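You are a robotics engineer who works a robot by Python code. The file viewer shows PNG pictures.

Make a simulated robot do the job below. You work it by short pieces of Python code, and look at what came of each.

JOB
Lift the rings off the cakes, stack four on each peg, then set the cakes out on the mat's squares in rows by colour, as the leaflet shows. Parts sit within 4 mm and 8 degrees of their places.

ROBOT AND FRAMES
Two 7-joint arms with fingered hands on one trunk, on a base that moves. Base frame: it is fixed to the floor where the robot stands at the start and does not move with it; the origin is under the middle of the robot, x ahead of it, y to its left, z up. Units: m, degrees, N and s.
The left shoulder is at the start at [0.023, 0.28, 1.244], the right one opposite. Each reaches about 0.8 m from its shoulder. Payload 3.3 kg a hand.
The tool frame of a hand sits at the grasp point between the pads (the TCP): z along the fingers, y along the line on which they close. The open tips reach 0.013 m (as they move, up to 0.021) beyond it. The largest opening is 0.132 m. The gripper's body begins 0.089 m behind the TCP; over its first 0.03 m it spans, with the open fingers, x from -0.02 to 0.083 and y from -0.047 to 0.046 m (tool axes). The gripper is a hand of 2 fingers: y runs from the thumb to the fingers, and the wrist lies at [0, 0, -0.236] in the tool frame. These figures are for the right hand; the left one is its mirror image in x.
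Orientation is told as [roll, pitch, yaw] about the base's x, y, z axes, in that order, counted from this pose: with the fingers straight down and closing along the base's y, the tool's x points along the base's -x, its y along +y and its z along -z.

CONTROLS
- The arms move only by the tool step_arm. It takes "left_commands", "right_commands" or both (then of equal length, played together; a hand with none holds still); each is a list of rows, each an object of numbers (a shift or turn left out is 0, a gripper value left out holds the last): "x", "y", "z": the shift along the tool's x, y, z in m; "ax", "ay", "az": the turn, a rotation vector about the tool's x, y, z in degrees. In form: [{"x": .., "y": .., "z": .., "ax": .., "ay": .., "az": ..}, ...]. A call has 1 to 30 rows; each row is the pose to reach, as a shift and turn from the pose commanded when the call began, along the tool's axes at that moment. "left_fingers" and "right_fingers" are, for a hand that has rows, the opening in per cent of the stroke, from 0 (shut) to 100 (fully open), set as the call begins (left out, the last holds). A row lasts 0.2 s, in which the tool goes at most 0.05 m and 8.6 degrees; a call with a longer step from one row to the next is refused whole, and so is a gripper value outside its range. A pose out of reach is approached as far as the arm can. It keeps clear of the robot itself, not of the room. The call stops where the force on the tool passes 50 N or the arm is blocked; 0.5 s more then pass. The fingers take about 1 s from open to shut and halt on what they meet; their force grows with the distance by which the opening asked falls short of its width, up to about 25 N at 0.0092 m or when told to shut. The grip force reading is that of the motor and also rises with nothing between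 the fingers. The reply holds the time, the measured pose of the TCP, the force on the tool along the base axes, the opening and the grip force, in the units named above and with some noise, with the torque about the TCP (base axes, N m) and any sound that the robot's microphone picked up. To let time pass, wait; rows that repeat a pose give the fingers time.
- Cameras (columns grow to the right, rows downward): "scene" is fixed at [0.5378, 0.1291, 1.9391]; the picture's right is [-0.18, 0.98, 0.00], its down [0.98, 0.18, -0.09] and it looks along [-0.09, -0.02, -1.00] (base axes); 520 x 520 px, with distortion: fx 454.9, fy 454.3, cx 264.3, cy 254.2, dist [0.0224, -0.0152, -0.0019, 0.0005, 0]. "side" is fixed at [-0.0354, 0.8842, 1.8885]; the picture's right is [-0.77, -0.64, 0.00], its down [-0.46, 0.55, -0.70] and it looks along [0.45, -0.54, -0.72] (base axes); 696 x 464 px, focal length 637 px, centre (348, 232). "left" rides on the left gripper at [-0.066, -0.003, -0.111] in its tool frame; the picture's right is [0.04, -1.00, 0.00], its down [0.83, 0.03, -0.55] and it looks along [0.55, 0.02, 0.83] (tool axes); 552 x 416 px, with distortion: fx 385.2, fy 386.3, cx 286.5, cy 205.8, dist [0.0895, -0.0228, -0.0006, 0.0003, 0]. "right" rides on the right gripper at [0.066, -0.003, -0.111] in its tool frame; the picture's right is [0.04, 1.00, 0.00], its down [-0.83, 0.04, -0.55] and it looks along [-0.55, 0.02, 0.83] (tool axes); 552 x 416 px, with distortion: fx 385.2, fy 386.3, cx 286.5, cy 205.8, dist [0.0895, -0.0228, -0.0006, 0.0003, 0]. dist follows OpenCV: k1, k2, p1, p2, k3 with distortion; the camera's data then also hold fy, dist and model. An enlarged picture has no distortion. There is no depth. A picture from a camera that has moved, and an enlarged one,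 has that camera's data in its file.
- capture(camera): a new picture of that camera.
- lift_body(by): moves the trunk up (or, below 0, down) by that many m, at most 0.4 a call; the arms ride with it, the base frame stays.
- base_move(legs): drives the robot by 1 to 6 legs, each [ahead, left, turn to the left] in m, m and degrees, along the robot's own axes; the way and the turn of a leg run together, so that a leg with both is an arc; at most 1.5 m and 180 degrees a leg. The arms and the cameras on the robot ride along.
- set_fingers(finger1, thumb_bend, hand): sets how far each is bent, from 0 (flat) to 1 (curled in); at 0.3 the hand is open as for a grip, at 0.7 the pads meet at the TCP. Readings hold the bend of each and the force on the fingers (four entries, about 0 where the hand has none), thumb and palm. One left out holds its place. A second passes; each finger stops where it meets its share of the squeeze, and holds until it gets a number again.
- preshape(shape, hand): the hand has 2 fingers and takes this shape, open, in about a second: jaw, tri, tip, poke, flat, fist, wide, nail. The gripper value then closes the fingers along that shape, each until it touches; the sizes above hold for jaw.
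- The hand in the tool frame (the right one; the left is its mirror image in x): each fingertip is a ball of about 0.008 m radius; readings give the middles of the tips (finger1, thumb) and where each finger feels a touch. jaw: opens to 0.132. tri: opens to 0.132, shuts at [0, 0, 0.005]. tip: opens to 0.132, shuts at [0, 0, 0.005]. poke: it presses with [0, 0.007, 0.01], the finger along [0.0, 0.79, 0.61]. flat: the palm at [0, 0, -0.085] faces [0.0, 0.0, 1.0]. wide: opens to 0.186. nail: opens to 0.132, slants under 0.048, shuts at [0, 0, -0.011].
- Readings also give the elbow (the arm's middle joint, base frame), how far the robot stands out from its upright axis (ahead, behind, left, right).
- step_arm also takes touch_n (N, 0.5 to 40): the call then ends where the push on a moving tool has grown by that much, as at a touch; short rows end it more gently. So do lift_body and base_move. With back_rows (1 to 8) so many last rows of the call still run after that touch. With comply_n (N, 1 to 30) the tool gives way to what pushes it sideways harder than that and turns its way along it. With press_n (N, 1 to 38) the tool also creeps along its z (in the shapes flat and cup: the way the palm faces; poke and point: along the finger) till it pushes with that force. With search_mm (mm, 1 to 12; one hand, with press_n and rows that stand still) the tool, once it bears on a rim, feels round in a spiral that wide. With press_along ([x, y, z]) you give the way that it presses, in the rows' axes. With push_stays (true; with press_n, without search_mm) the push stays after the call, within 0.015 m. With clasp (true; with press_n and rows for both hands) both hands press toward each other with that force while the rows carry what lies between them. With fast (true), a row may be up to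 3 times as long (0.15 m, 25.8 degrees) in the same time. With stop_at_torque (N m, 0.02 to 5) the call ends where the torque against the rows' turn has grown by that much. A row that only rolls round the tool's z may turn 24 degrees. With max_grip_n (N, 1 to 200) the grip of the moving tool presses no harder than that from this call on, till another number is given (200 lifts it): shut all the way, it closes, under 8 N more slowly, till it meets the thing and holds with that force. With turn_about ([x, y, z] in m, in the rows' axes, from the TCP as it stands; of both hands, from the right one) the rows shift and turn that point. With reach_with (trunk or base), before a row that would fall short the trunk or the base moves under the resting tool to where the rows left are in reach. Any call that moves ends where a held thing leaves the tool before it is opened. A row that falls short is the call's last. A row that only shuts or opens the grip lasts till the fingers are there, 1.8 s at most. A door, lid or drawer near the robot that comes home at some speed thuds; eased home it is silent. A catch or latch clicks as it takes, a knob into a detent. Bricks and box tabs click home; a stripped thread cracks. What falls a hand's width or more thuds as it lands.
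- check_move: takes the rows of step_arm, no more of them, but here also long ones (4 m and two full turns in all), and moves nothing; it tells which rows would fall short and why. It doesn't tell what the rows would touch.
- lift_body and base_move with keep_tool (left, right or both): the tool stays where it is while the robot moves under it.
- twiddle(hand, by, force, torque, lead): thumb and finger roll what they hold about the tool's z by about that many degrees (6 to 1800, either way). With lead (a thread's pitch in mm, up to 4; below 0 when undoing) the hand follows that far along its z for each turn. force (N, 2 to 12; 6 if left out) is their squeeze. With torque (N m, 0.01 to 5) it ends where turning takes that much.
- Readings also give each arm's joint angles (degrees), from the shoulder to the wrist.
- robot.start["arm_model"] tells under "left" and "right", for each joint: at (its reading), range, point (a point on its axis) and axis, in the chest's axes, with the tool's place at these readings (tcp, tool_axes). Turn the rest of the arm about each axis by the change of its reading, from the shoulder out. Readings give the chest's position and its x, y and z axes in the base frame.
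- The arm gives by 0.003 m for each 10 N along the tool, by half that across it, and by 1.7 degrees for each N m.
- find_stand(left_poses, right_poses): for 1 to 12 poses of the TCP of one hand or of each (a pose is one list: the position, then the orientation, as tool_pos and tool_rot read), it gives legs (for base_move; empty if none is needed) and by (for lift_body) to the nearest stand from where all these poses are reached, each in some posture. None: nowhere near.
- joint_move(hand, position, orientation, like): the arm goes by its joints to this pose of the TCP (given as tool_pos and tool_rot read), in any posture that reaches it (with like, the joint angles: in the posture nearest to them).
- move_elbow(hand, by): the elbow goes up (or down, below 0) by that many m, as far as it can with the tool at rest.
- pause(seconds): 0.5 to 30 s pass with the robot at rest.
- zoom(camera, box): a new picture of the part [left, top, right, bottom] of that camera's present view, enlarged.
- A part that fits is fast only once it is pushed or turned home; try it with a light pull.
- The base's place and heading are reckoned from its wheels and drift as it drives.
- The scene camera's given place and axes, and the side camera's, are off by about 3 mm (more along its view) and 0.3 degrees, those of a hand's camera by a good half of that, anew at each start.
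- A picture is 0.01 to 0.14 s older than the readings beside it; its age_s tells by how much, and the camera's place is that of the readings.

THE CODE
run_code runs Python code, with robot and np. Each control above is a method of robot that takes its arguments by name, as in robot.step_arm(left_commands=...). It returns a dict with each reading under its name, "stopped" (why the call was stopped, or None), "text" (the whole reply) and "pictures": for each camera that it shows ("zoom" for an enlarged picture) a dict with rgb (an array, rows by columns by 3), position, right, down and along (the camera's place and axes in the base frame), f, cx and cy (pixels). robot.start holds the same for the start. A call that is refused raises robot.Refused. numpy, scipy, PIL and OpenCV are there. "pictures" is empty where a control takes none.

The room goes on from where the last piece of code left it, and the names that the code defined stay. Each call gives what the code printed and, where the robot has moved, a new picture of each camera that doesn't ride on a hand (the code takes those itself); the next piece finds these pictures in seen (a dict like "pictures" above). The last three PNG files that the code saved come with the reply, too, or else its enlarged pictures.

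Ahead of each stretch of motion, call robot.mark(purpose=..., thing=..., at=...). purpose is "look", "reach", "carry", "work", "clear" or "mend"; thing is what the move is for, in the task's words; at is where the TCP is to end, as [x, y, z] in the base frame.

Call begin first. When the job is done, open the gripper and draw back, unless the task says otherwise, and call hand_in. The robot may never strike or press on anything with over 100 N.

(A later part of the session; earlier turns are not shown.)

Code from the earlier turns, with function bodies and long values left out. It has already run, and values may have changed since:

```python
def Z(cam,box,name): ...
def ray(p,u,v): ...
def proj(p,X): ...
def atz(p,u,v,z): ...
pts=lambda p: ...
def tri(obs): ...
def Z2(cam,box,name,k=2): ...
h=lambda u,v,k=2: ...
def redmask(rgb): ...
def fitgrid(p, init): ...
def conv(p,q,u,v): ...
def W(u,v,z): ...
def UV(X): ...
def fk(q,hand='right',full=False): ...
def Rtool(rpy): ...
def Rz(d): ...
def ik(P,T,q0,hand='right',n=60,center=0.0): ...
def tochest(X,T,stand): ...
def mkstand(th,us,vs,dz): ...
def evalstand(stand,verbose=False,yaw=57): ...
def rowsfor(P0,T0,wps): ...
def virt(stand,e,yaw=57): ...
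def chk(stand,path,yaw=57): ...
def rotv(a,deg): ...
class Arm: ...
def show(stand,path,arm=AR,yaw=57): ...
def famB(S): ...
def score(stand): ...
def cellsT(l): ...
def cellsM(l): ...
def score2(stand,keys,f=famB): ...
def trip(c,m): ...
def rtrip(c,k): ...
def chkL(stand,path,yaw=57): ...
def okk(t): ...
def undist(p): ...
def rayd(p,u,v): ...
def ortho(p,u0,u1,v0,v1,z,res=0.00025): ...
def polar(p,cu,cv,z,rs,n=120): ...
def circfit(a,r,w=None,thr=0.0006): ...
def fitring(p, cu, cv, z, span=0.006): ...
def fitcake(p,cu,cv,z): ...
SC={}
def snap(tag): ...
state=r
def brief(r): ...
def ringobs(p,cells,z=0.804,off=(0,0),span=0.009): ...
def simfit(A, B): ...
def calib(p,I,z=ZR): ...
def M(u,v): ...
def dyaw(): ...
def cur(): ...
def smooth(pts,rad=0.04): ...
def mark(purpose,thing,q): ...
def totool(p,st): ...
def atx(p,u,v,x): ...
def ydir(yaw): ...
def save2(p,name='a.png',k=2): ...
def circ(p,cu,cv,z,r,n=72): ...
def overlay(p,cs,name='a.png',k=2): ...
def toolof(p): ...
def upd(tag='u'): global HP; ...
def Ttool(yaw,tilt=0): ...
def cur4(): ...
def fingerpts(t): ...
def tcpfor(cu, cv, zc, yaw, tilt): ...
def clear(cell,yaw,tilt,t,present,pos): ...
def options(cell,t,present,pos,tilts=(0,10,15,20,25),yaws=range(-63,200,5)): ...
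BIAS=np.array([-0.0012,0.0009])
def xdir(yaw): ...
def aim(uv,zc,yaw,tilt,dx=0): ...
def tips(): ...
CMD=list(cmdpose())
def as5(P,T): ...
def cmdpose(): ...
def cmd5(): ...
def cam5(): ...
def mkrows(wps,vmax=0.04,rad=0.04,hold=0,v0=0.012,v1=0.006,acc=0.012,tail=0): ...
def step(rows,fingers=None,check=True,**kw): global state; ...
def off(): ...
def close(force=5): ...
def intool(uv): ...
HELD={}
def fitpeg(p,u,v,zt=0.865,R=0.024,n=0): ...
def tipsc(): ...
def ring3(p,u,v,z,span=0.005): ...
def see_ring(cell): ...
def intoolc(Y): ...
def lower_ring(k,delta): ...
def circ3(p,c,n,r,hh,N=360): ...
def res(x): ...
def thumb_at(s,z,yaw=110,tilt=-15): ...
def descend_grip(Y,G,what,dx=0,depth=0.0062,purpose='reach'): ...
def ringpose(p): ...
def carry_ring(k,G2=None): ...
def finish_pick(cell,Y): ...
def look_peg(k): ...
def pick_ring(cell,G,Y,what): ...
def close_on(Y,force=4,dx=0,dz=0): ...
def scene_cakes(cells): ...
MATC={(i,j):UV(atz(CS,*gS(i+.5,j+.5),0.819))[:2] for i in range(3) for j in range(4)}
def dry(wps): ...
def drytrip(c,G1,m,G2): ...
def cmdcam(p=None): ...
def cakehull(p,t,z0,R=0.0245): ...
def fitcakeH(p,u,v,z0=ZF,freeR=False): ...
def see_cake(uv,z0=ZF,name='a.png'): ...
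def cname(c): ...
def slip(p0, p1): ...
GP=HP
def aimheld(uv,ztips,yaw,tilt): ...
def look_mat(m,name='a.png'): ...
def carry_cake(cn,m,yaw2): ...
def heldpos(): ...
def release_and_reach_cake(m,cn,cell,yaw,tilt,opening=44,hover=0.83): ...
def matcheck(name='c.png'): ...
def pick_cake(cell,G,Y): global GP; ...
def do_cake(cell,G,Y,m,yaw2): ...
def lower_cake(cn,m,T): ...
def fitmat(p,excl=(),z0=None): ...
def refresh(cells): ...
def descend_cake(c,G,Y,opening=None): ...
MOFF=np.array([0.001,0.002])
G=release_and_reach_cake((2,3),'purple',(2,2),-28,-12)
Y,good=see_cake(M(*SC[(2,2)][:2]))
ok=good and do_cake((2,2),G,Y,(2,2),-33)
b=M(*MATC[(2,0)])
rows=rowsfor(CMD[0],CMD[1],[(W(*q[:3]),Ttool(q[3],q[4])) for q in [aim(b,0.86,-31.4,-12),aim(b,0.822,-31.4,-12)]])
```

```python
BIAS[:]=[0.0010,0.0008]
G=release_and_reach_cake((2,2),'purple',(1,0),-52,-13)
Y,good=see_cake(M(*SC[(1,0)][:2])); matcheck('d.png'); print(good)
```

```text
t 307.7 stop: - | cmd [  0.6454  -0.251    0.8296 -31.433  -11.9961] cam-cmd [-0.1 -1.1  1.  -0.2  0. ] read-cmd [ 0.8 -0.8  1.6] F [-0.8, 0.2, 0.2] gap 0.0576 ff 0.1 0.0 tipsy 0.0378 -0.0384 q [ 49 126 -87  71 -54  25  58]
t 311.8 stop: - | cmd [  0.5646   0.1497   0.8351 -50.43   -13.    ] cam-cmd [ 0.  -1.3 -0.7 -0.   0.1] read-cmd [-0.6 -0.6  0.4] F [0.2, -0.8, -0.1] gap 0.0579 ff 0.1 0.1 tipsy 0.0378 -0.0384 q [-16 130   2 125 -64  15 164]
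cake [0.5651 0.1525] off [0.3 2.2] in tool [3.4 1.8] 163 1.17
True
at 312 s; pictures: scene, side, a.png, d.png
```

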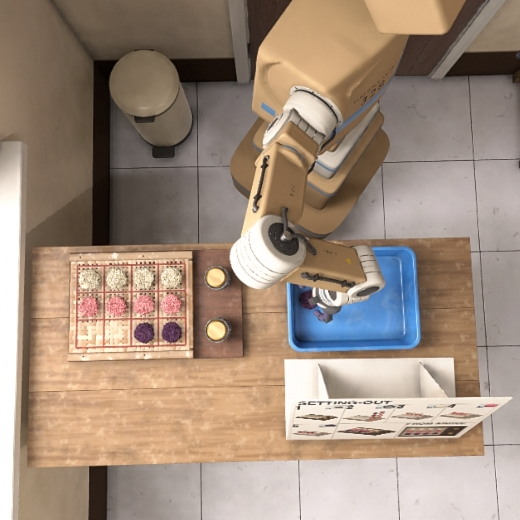

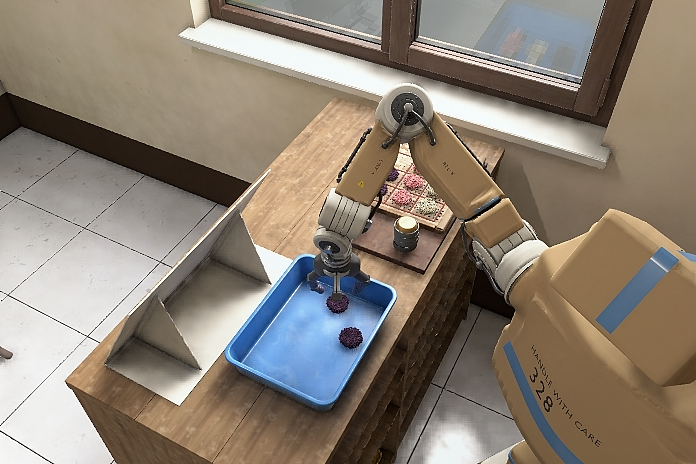

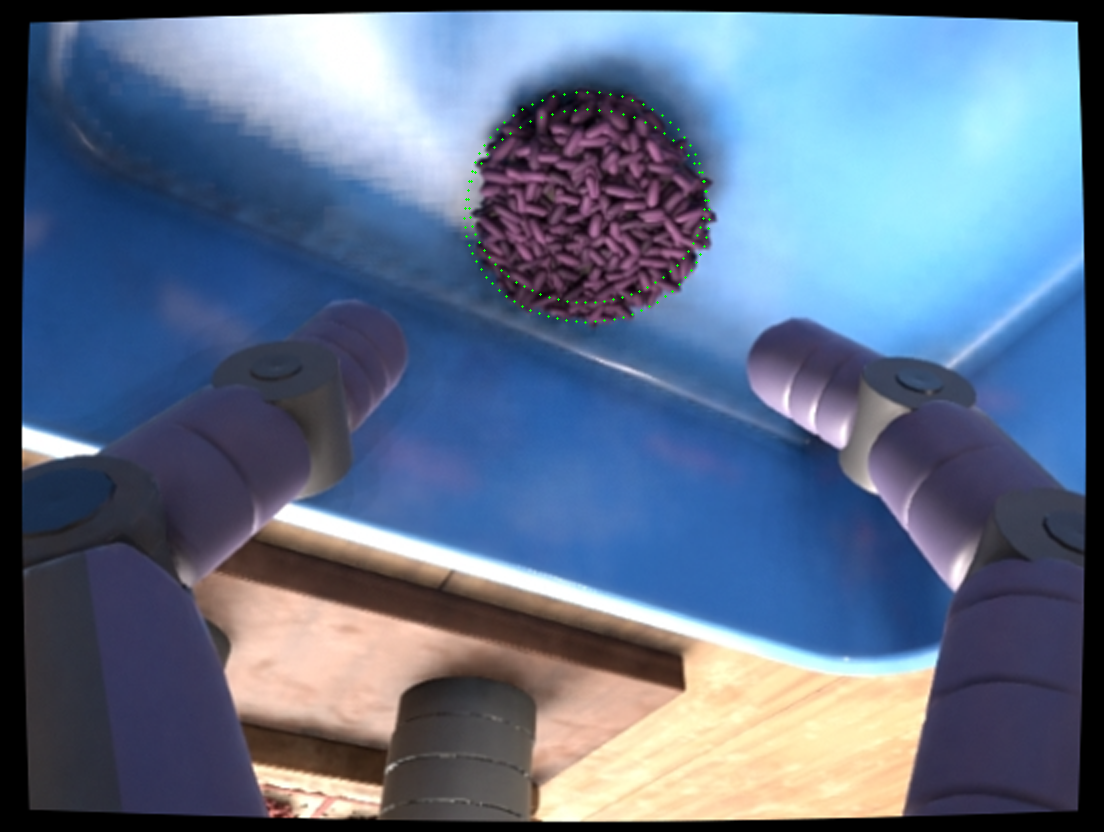

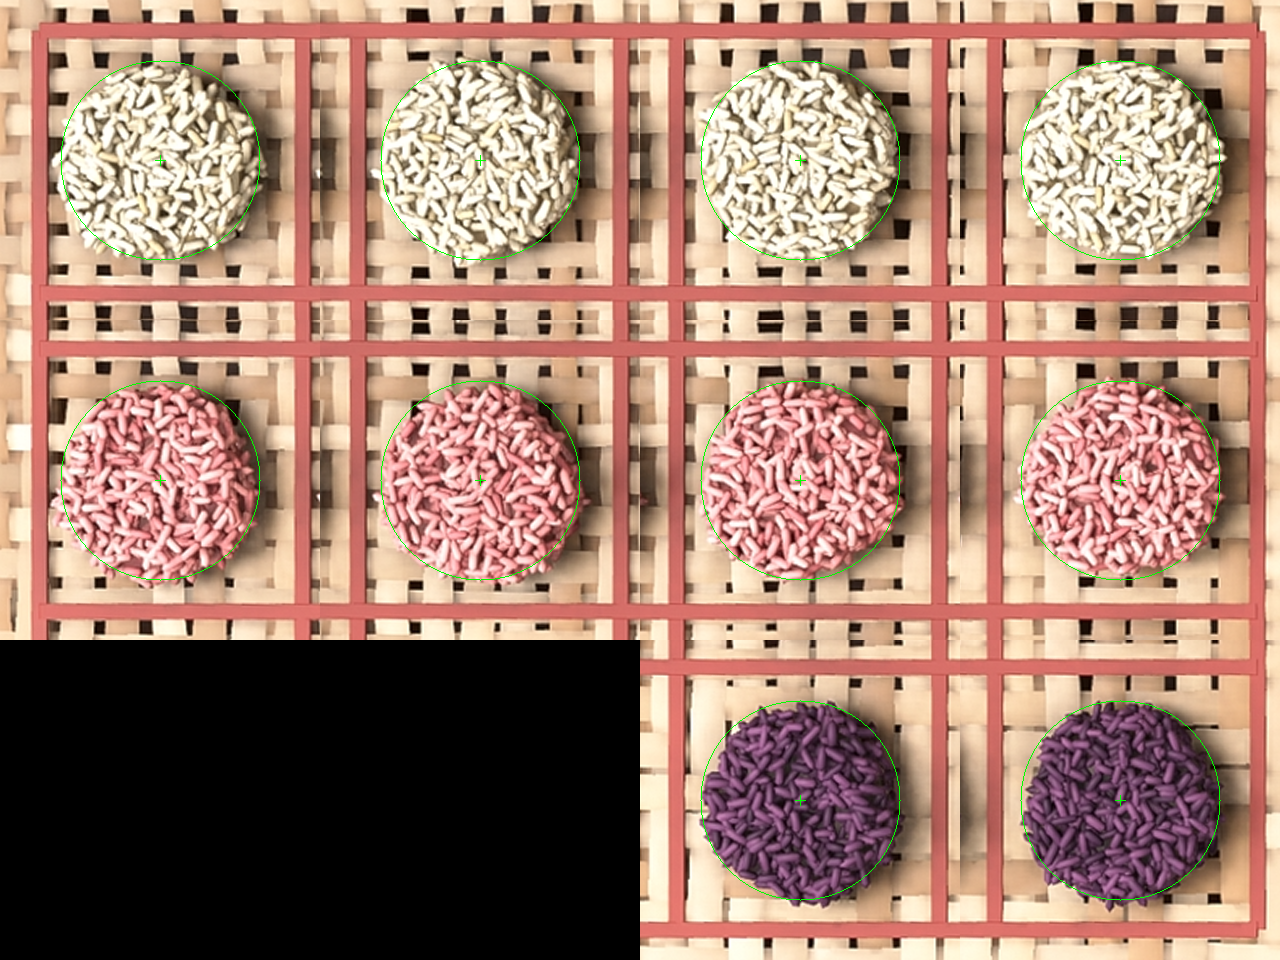

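```python
ok=good and do_cake((1,0),G,Y,(2,1),-33); print(ok)
```

```text
t 314.0 stop: - | cmd [  0.5644   0.1523   0.7982 -50.43   -13.    ] cam-cmd [-0.3 -1.   1.2 -0.   0. ] read-cmd [-0.7 -1.1  0.2] F [0.1, -0.3, -0.7] gap 0.0579 ff 0.0 0.0 tipsy 0.0378 -0.0384 q [-24 128   4 124 -61   9 166]
cake [0.565  0.1536] off [-0.1  1.1] in tool [2.  1.2] 151 1.4
t 315.0 stop: - | cmd [  0.5643   0.1534   0.7982 -50.43   -13.    ] cam-cmd [-0.5 -1.8  1.1 -0.1 -0.1] read-cmd [-1.4 -0.9  0.3] F [-0.3, 0.7, -0.9] gap 0.0439 ff 3.1 3.1 tipsy 0.0312 -0.029 q [-24 128   4 124 -60   9 166]
[[-0.0005, 0.0245, 0.0049], [0.0003, -0.0232, 0.0038]]
cake [0.5658 0.1533] off [ 0.7 -0.3] in tool [0.4 1.3] 143 1.03
t 319.9 stop: - | cmd [  0.646   -0.3183   0.8392 -31.43   -13.    ] cam-cmd [-0.8 -1.5 -1.3  0.1  0.2] read-cmd [-0.3 -1.   0.8] F [-0.7, -0.2, -0.7] gap 0.0429 ff 3.2 3.3 tipsy 0.0312 -0.029 q [ 47 120 -98  51 -48  38  49]
mat fit [ 0.0013  0.0029 -0.0001 -0.0019] (np.int64(3265), np.int64(1638)) 0.0011 square [ 0.6478 -0.3171  0.8149] delta mm [0.3 0.8] slip [(0, 1, 0.97), (0, 1, 0.94), (0, 1, 0.95), (0, 1, 0.94)]
t 321.5 stop: stopped in row 5 (right hand): the force on the tool changed by as muc | cmd [  0.6456  -0.3179   0.83   -31.4421 -12.9937] cam-cmd [ 0.3 -1.2  0.   0.2  0.2] read-cmd [1.  0.2 0.8] F [-0.2, 0.0, 0.0] gap 0.0429 ff 3.6 3.3 tipsy 0.03 -0.029 q [ 49 120 -99  51 -48  37  50]
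mat fit [ 0.0003  0.0024 -0.0003 -0.0026] (np.int64(2964), np.int64(1688)) 0.0011 square [ 0.6468 -0.3176  0.8147] delta mm [-0.3 -0.1] slip [(0, 1, 0.97), (0, 1, 0.94), (0, 1, 0.95), (0, 1, 0.95)]
seat mm 2.1 error mm [-0.6  0.2]
True
at 322 s; pictures: scene, side, c.png, a.png, b.png
```

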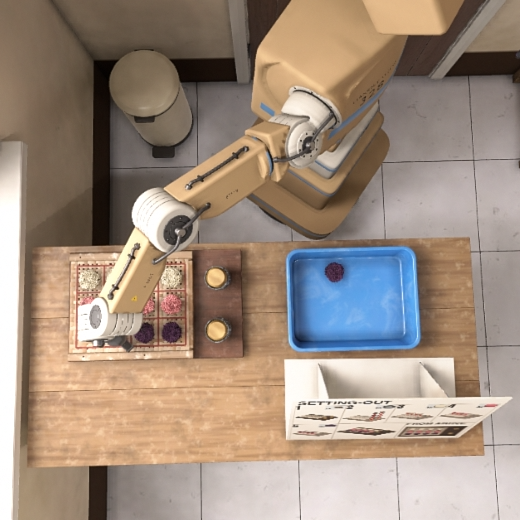

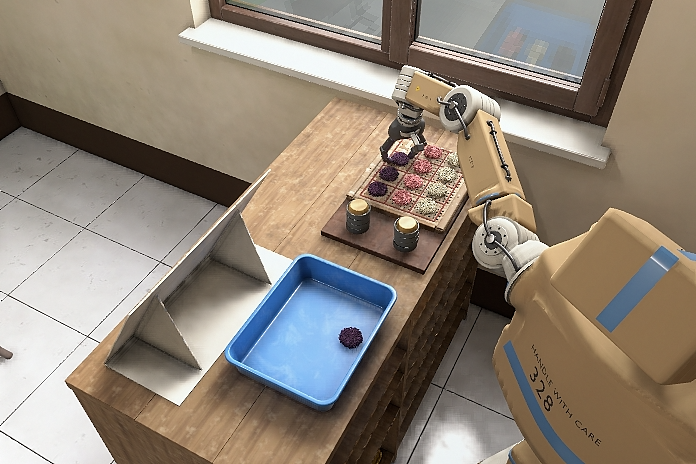

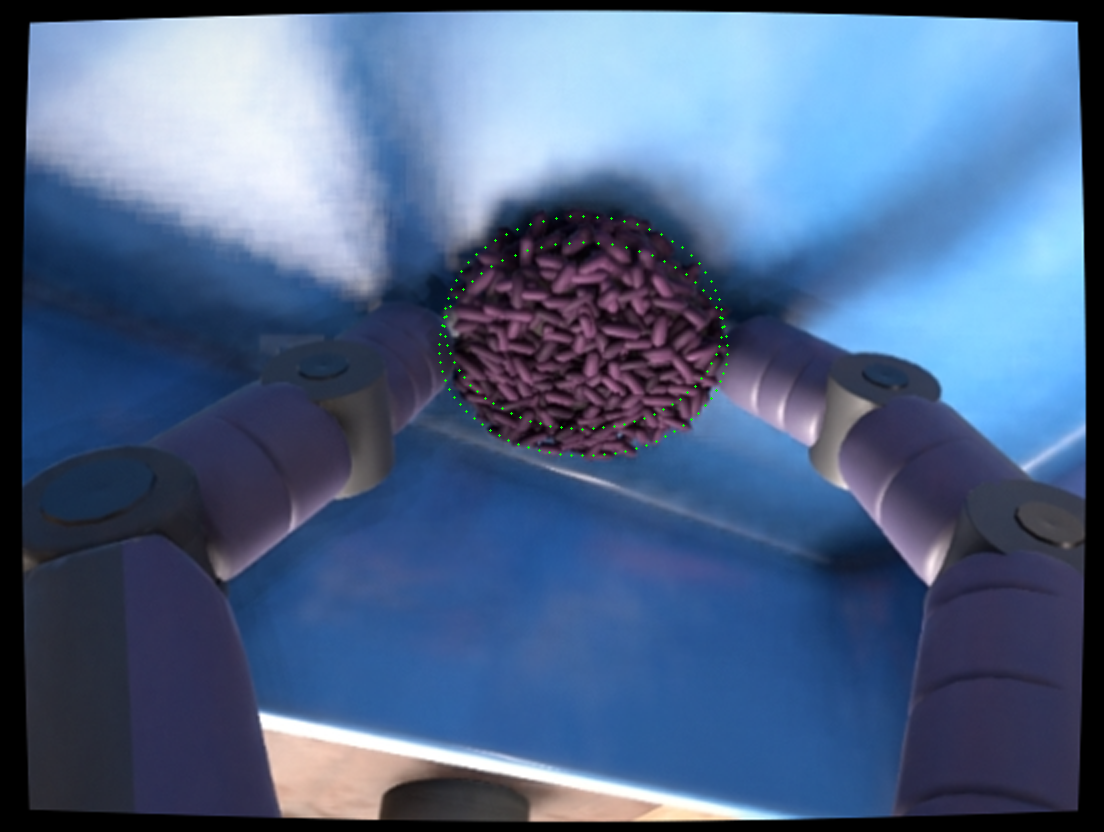

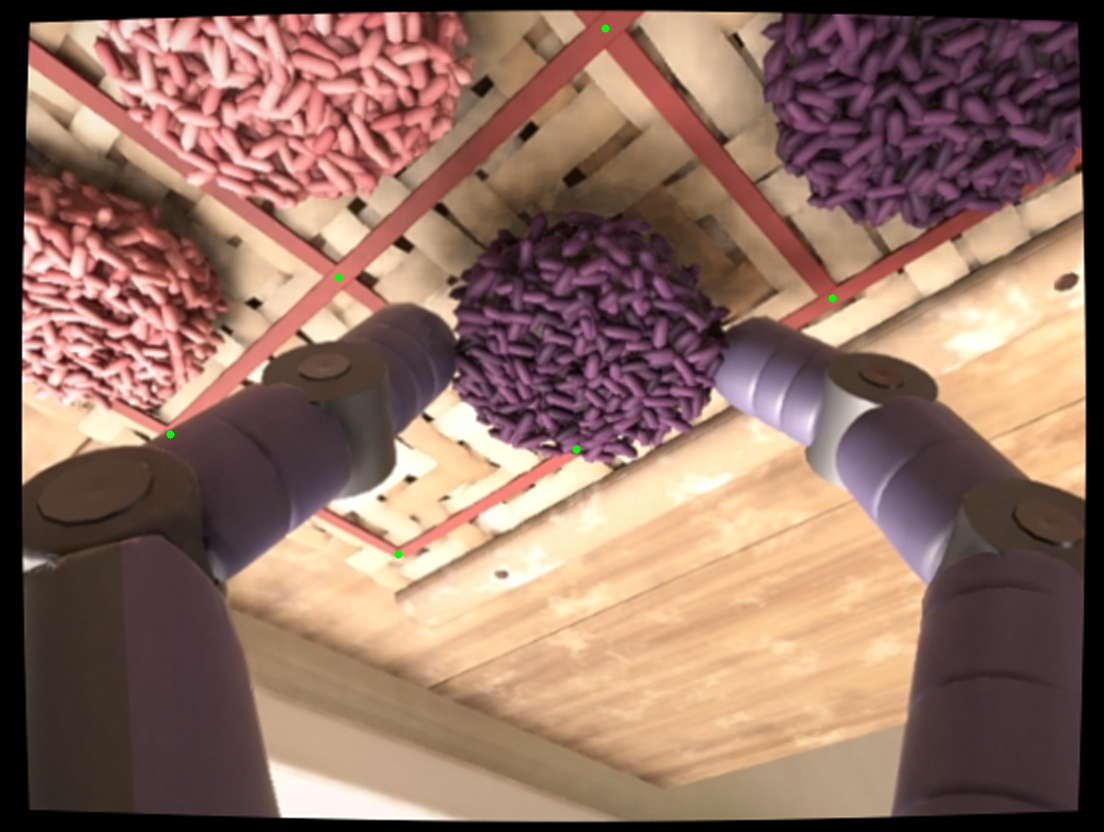

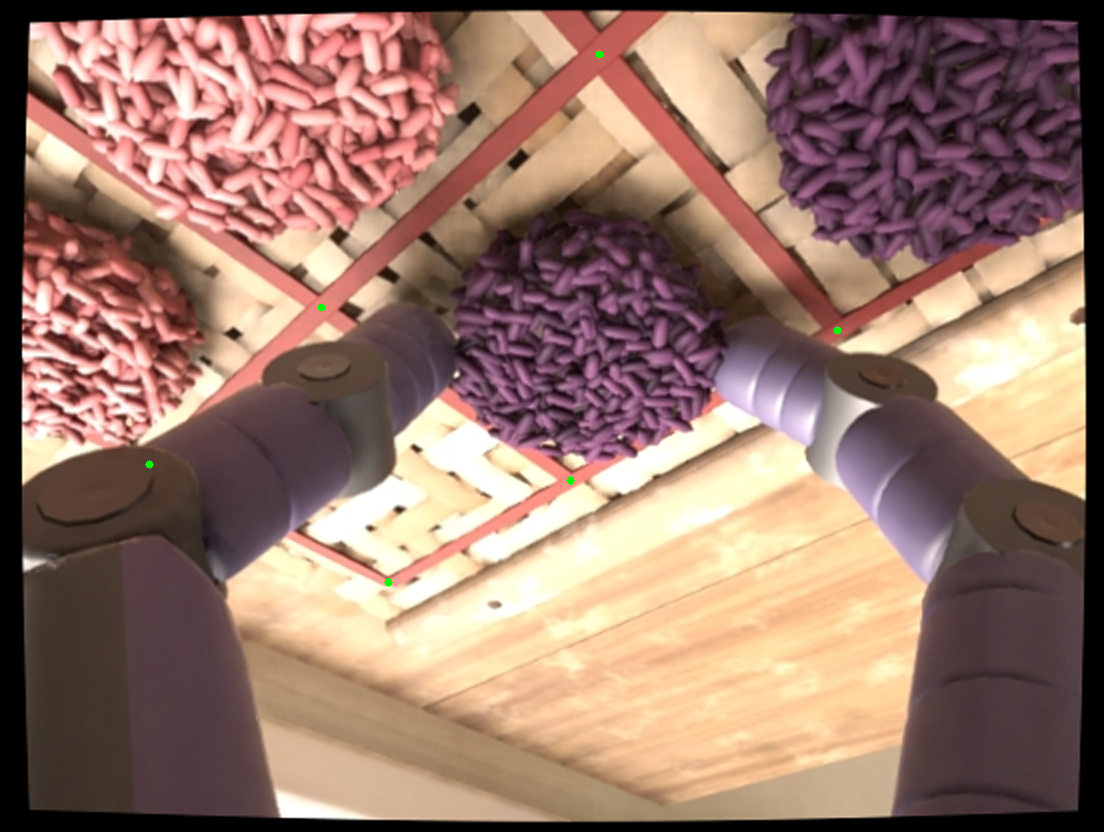

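```python
refresh([(0,1)])
BIAS[:]=[0.0010,0.0008]
drytrip((0,1),(-8,-12),(2,1),(-33,-12))
G=release_and_reach_cake((2,1),'purple',(0,1),-8,-12)
Y,good=see_cake(M(*SC[(0,1)][:2])); matcheck('d.png'); print(good)
```

```text
(0, 1) [-1.4 -3.9] [0.0246 0.95   0.0008]
(0, 1) (2, 1) (np.float64(-6.43), -12) every row is in reach
t 323.0 stop: - | cmd [  0.6456  -0.3179   0.83   -31.4421 -12.9937] cam-cmd [-0.2  0.5  0.9  0.2  0.1] read-cmd [-0.8  0.8  0.1] F [0.0, -0.9, 0.5] gap 0.0581 ff 0.9 0.0 tipsy 0.0364 -0.0379 q [ 49 120 -99  52 -48  37  50]
t 327.1 stop: - | cmd [  0.4965   0.2134   0.8351  -6.43   -12.    ] cam-cmd [-1.2  0.2 -0.7 -0.  -0.3] read-cmd [-0.7  0.5  2.1] F [0.2, 0.2, -0.4] gap 0.0579 ff 0.0 0.0 tipsy 0.0364 -0.0379 q [-23 135  21 143 -61   7 149]
cake [0.4964 0.2152] off [0.1 0.7] in tool [1.8 1.7] 180 0.97
True
at 327 s; pictures: scene, side, a.png, d.png
```

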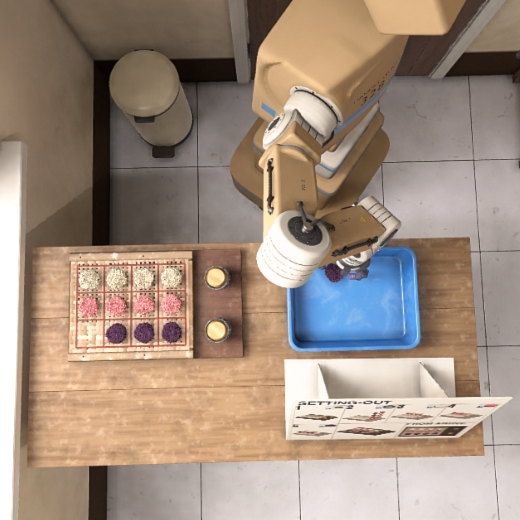

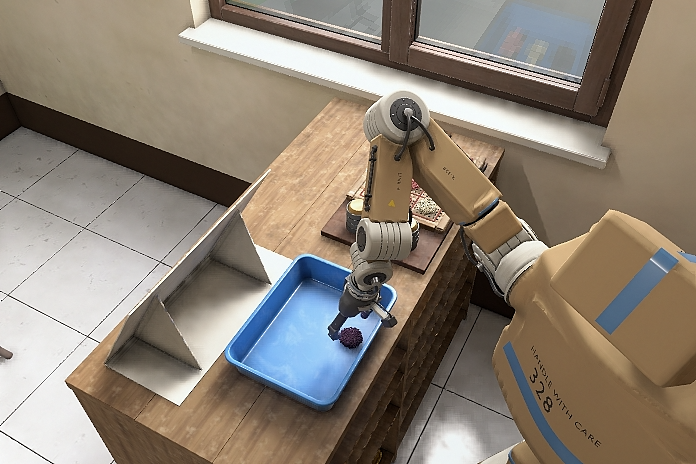

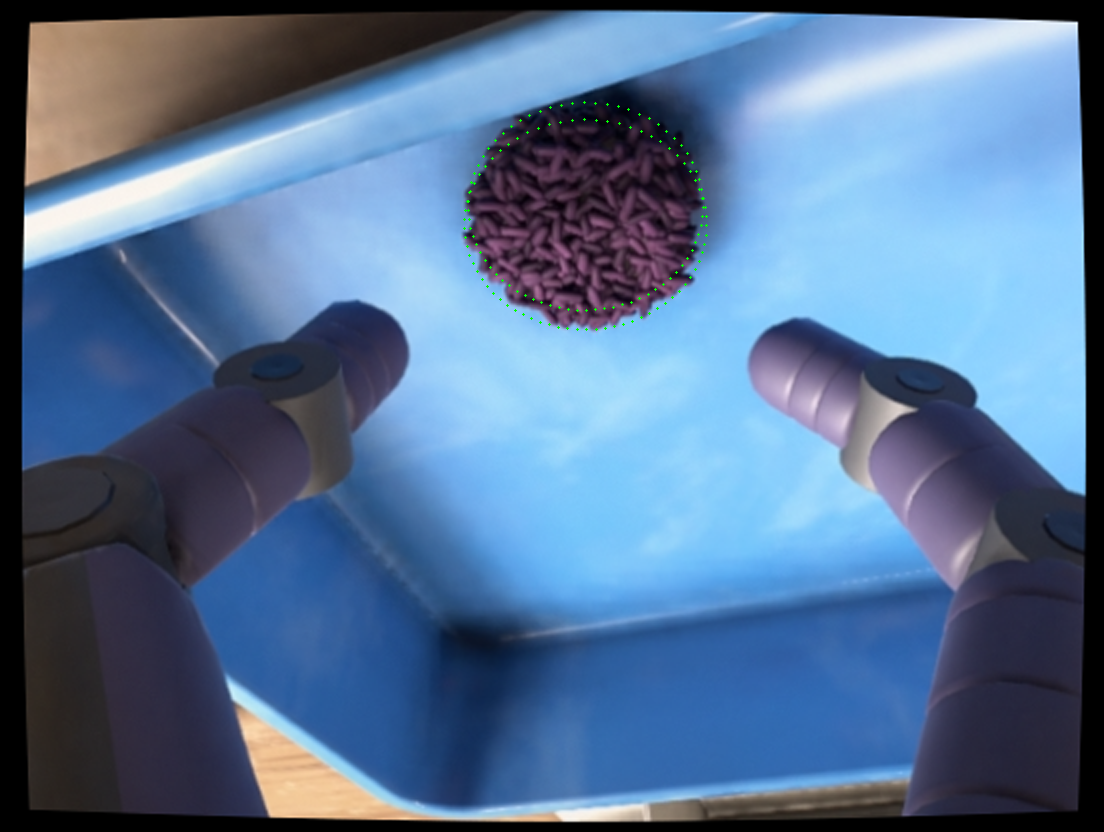

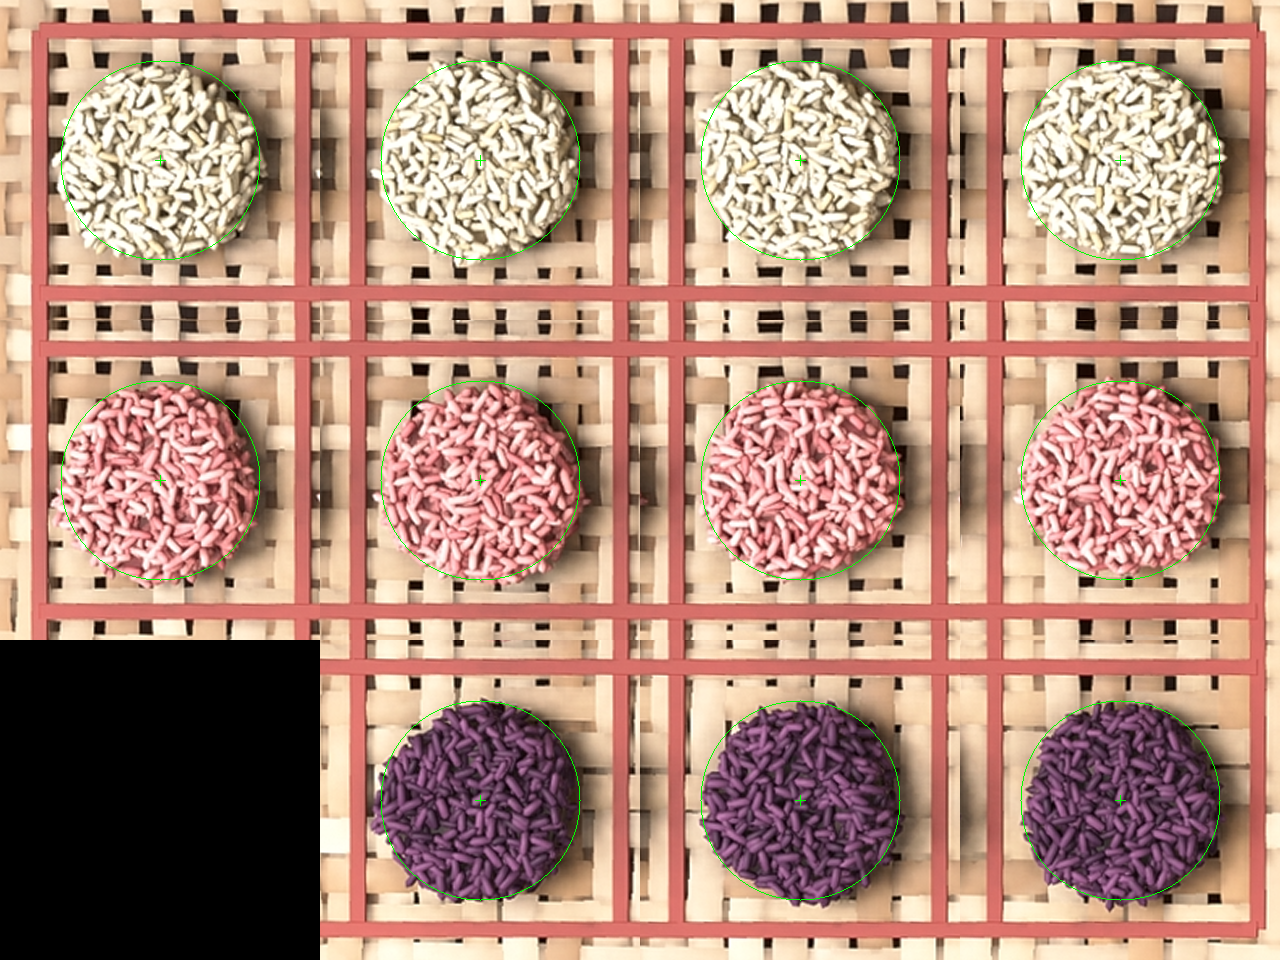

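```python
ok=good and pick_cake((0,1),G,Y)
if ok:
    SH=np.array([0.015,-0.080])
    c=cmd5();yaw2=-33+dyaw();b=M(*MATC[(2,0)])+MOFF
    g=aimheld(b-SH,0.868,yaw2,c[4])
    mid=aim(M(0.565,-0.06),0.892,c[3]*0.35+yaw2*0.65,c[4])
    mark('carry','purple cake toward its corner square on the mat',g)
    r=step(mkrows([np.r_[c[:2],0.897,c[3:]],mid,np.r_[aimheld(b-SH+[-0.02,0.07],0.885,yaw2,c[4])],g],v0=0.004,acc=0.007,vmax=0.04,rad=[0.035,0.10,0.035]))
    T,ck,good=look_mat((2,0))
    print(state['robot x, y, heading'],state['stands out'])
```

```text
t 329.9 stop: - | cmd [  0.496    0.2145   0.7982  -6.43   -12.    ] cam-cmd [-1.8  1.2 -0.3  0.1 -0.2] read-cmd [-0.2  0.5  0.9] F [0.9, 0.4, -0.2] gap 0.0579 ff 0.0 0.0 tipsy 0.0364 -0.0379 q [-32 135  20 142 -58  -2 150]
cake [0.4963 0.2154] off [-0.   0.2] in tool [1.1 0.9] 105 1.01
t 331.3 stop: - | cmd [  0.496    0.2145   0.7982  -6.43   -12.    ] cam-cmd [-1.4  0.9 -0.4  0.1 -0.2] read-cmd [-0.9  0.4  0. ] F [0.2, 0.7, -0.6] gap 0.0433 ff 3.9 3.8 tipsy 0.0312 -0.0294 q [-32 135  20 141 -58  -2 149]
[[-0.0012, 0.0247, 0.0064], [0.0008, -0.023, 0.0038]]
cake [0.4968 0.2159] off [0.5 0.6] in tool [0.8 1.6] 89 1.13
t 336.5 stop: - | cmd [  0.6329  -0.3053   0.8731 -31.43   -12.    ] cam-cmd [ 0.2 -0.9 -1.6 -0.   0. ] read-cmd [1.1 0.2 0.1] F [-0.7, 0.6, -0.6] gap 0.0427 ff 3.5 3.5 tipsy 0.0312 -0.0294 q [ 46 125 -89  55 -59  36  44]
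mat fit [ 0.0007  0.0024 -0.0007 -0.0013] (np.int64(3060), np.int64(1512)) 0.0011 square [ 0.6488 -0.3839  0.8143] delta mm [ 14.6 -79.6] slip [(-7, 6, 0.37), (1, 1, 0.95), (2, 1, 0.94), (2, 2, 0.94)]
[-0.0432, 0.2117, 67.6] [0.444, 0.298, 0.521, 0.832]
at 337 s; pictures: scene, side, c.png, a.png
```

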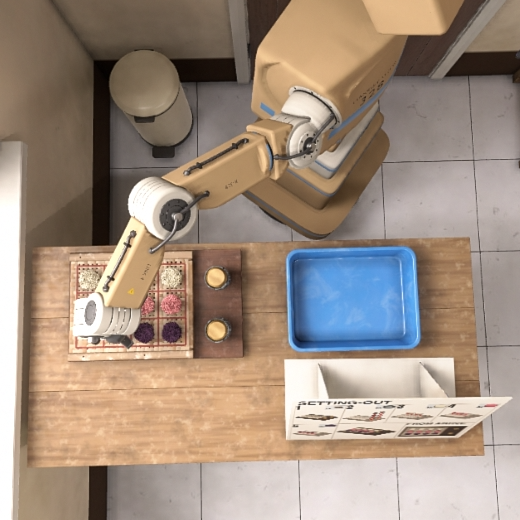

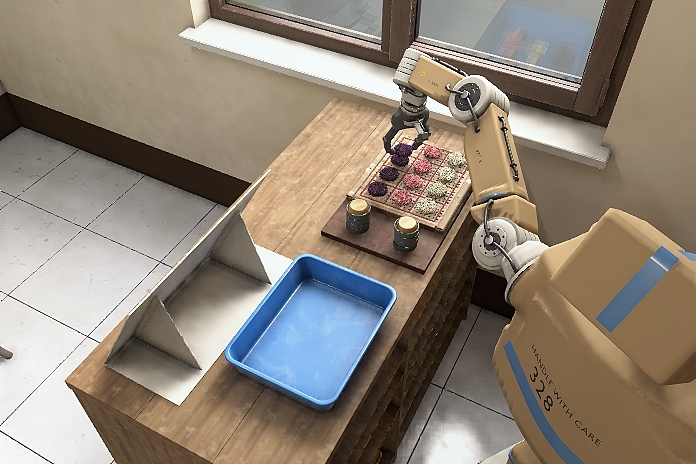

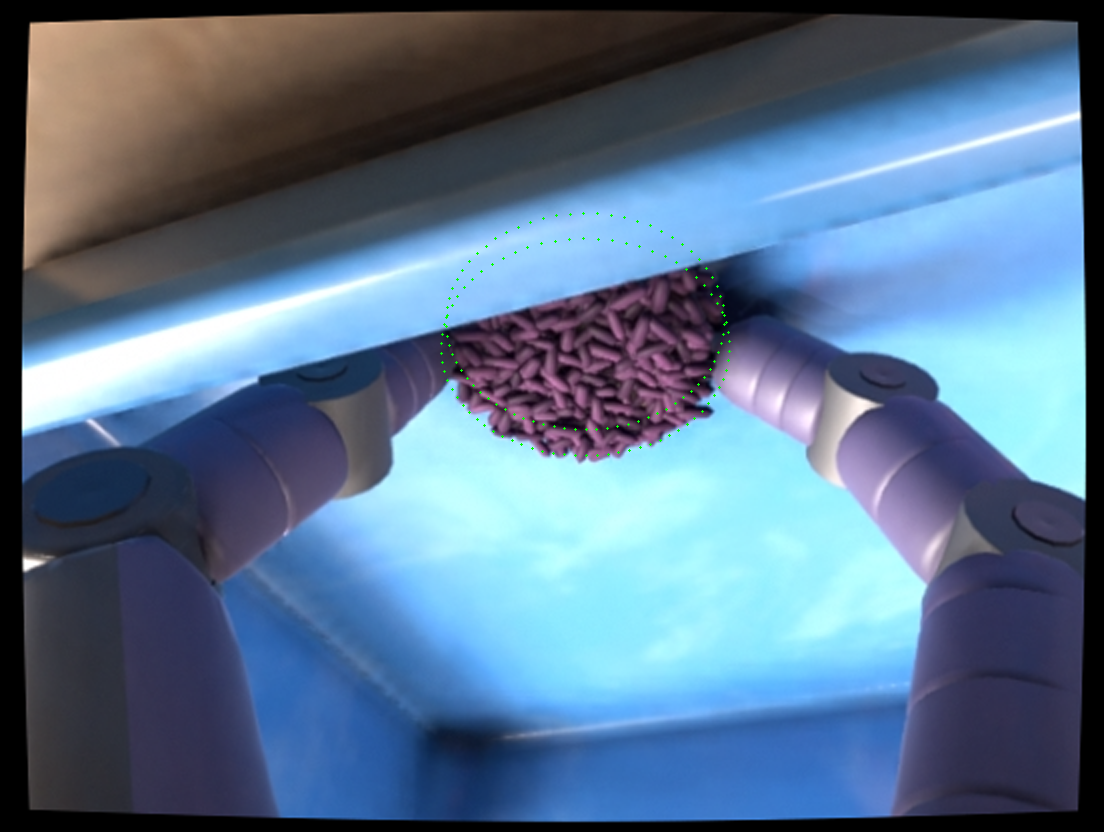

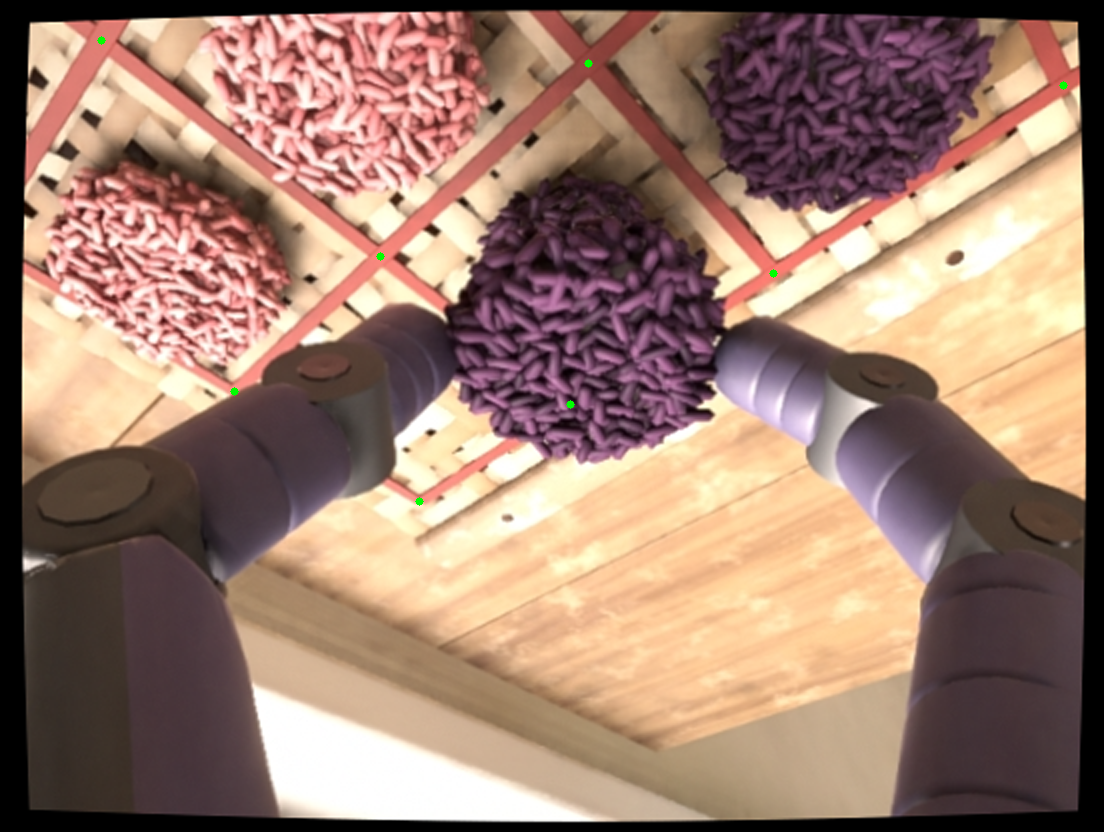

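```python
sl=np.array(slip(GP,HP))[1:];px=sl[:,:2].mean(0)*0.000345
HELD['xy']=HELD['xy']+[-px[1]/np.cos(np.radians(28-cmd5()[4])),px[0]];GP=HP;print(HELD)
d=W(*(T[:2]-heldpos()),0)[:2];h=np.radians(state['robot x, y, heading'][2])
leg=[float(d@[np.cos(h),np.sin(h)]),float(d@[-np.sin(h),np.cos(h)]),0.0];print(leg)
c=cmd5();mark('carry','purple cake over its corner square on the mat',(*(c[:2]+T[:2]-heldpos()),c[2]))
state=robot.base_move(legs=[leg]);print(state['stopped'],state['robot x, y, heading'],state['right_finger_gap'],state['right_finger forces'],state['left_contact_force'],state['right_contact_force'])
upd();CMD[:]=cmdpose();print(cmd5(),cam5())
T,ck,good=look_mat((2,0));print(good)
print(state['text'].split('\n')[-2:])
```

```text
{'dz': np.float64(0.005969781913789718), 'xy': array([0.0002, 0.0022]), 'z': np.float64(-0.008099999999999996)}
[-0.057901975134133296, -0.05637302112313118, 0.0]
None [-0.0122, 0.1382, 67.6] 0.0438 [3.4, 0.0, 0.0, 0.0, 3.4, 0.0] [0.6, -0.4, 0.5] [-0.3, 0.1, -0.6]
[  0.6462  -0.3866   0.8732 -31.4894 -12.0071] [  0.6469  -0.3876   0.8715 -31.5229 -11.892 ]
mat fit [ 0.0008  0.0024  0.0004 -0.0031] (np.int64(2170), np.int64(1420)) 0.0011 square [ 0.6488 -0.384   0.8154] delta mm [0.5 1.7] slip [(-4, 0, 0.97), (-3, 0, 0.93), (-4, 0, 0.96), (-3, 1, 0.95)]
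True
['chest position: [-0.0019, 0.1544, 1.0749]', 'chest axes: [[0.3813, 0.9215, -0.0739], [-0.924, 0.3825, 0.0019], [0.03, 0.0675, 0.9973]]']
at 338 s; pictures: scene, side, a.png
```

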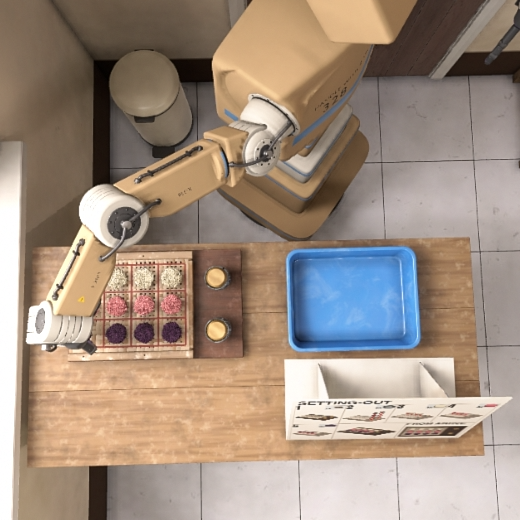

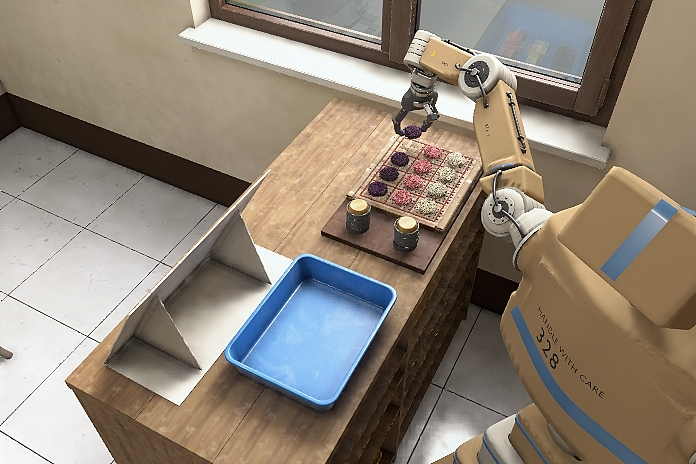

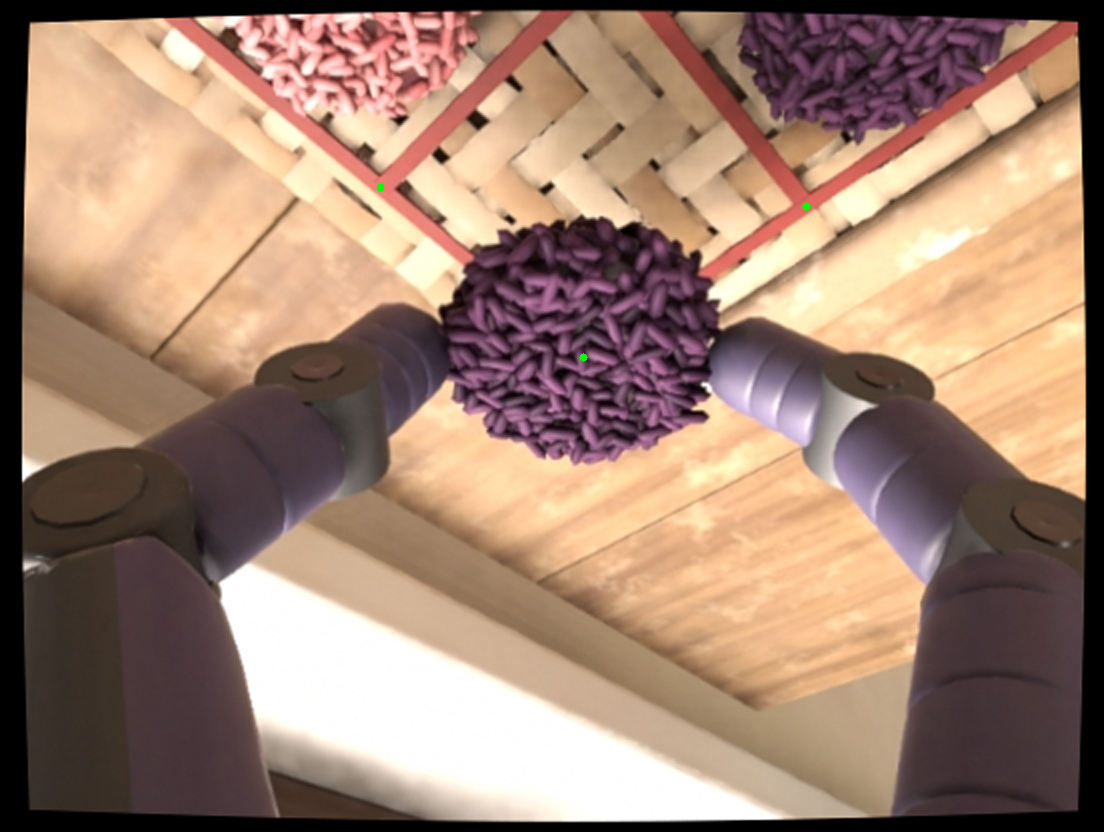

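```python
c=cmd5();t=c[:2]+T[:2]-heldpos();g=np.r_[t,0.8392,c[3:]]
mark('carry','purple cake onto its square',g)
r=step(mkrows([g],v0=0.006,v1=0.004,acc=0.005,vmax=0.014))
T,ck,good=look_mat((2,0));print(good)
if good and not r['stopped']:
    ok,e=lower_cake('purple',(2,0),T);print(ok,e)
```

```text
t 339.3 stop: - | cmd [  0.6474  -0.384    0.8392 -31.4894 -12.0071] cam-cmd [-0.5 -0.8 -1.4  0.   0. ] read-cmd [ 0.8  0.1 -1.5] F [-0.1, 0.4, -0.2] gap 0.0438 ff 3.4 3.5 tipsy 0.03 -0.0304 q [ 52 124 -93  57 -57  31  46]
mat fit [ 0.0007  0.0025  0.001  -0.0029] (np.int64(2034), np.int64(1660)) 0.0011 square [ 0.6487 -0.3839  0.816 ] delta mm [-0.9 -0.9] slip [(-4, 0, 0.96), (-3, 1, 0.92), (-4, 0, 0.96), (-3, 1, 0.95)]
True
t 340.9 stop: stopped in row 5 (right hand): the force on the tool changed by as muc | cmd [  0.6471  -0.3839   0.8301 -31.484  -11.9953] cam-cmd [-1.9  0.  -1.4 -0.   0. ] read-cmd [-0.1  0.7  0.2] F [0.5, 0.0, -1.0] gap 0.044 ff 3.6 3.6 tipsy 0.03 -0.0304 q [ 54 124 -94  58 -56  30  46]
mat fit [ 0.0012  0.0021  0.0008 -0.0042] (np.int64(2199), np.int64(1792)) 0.0011 square [ 0.6491 -0.3844  0.8158] delta mm [-0.2 -1.5] slip [(-5, 1, 0.96), (-4, 1, 0.96), (-4, 0, 0.95), (-4, 1, 0.97)]
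seat mm 1.1 error mm [ 0.6 -0.2]
False [ 0.0006 -0.0002]
at 341 s; pictures: scene, side, a.png, b.png
```

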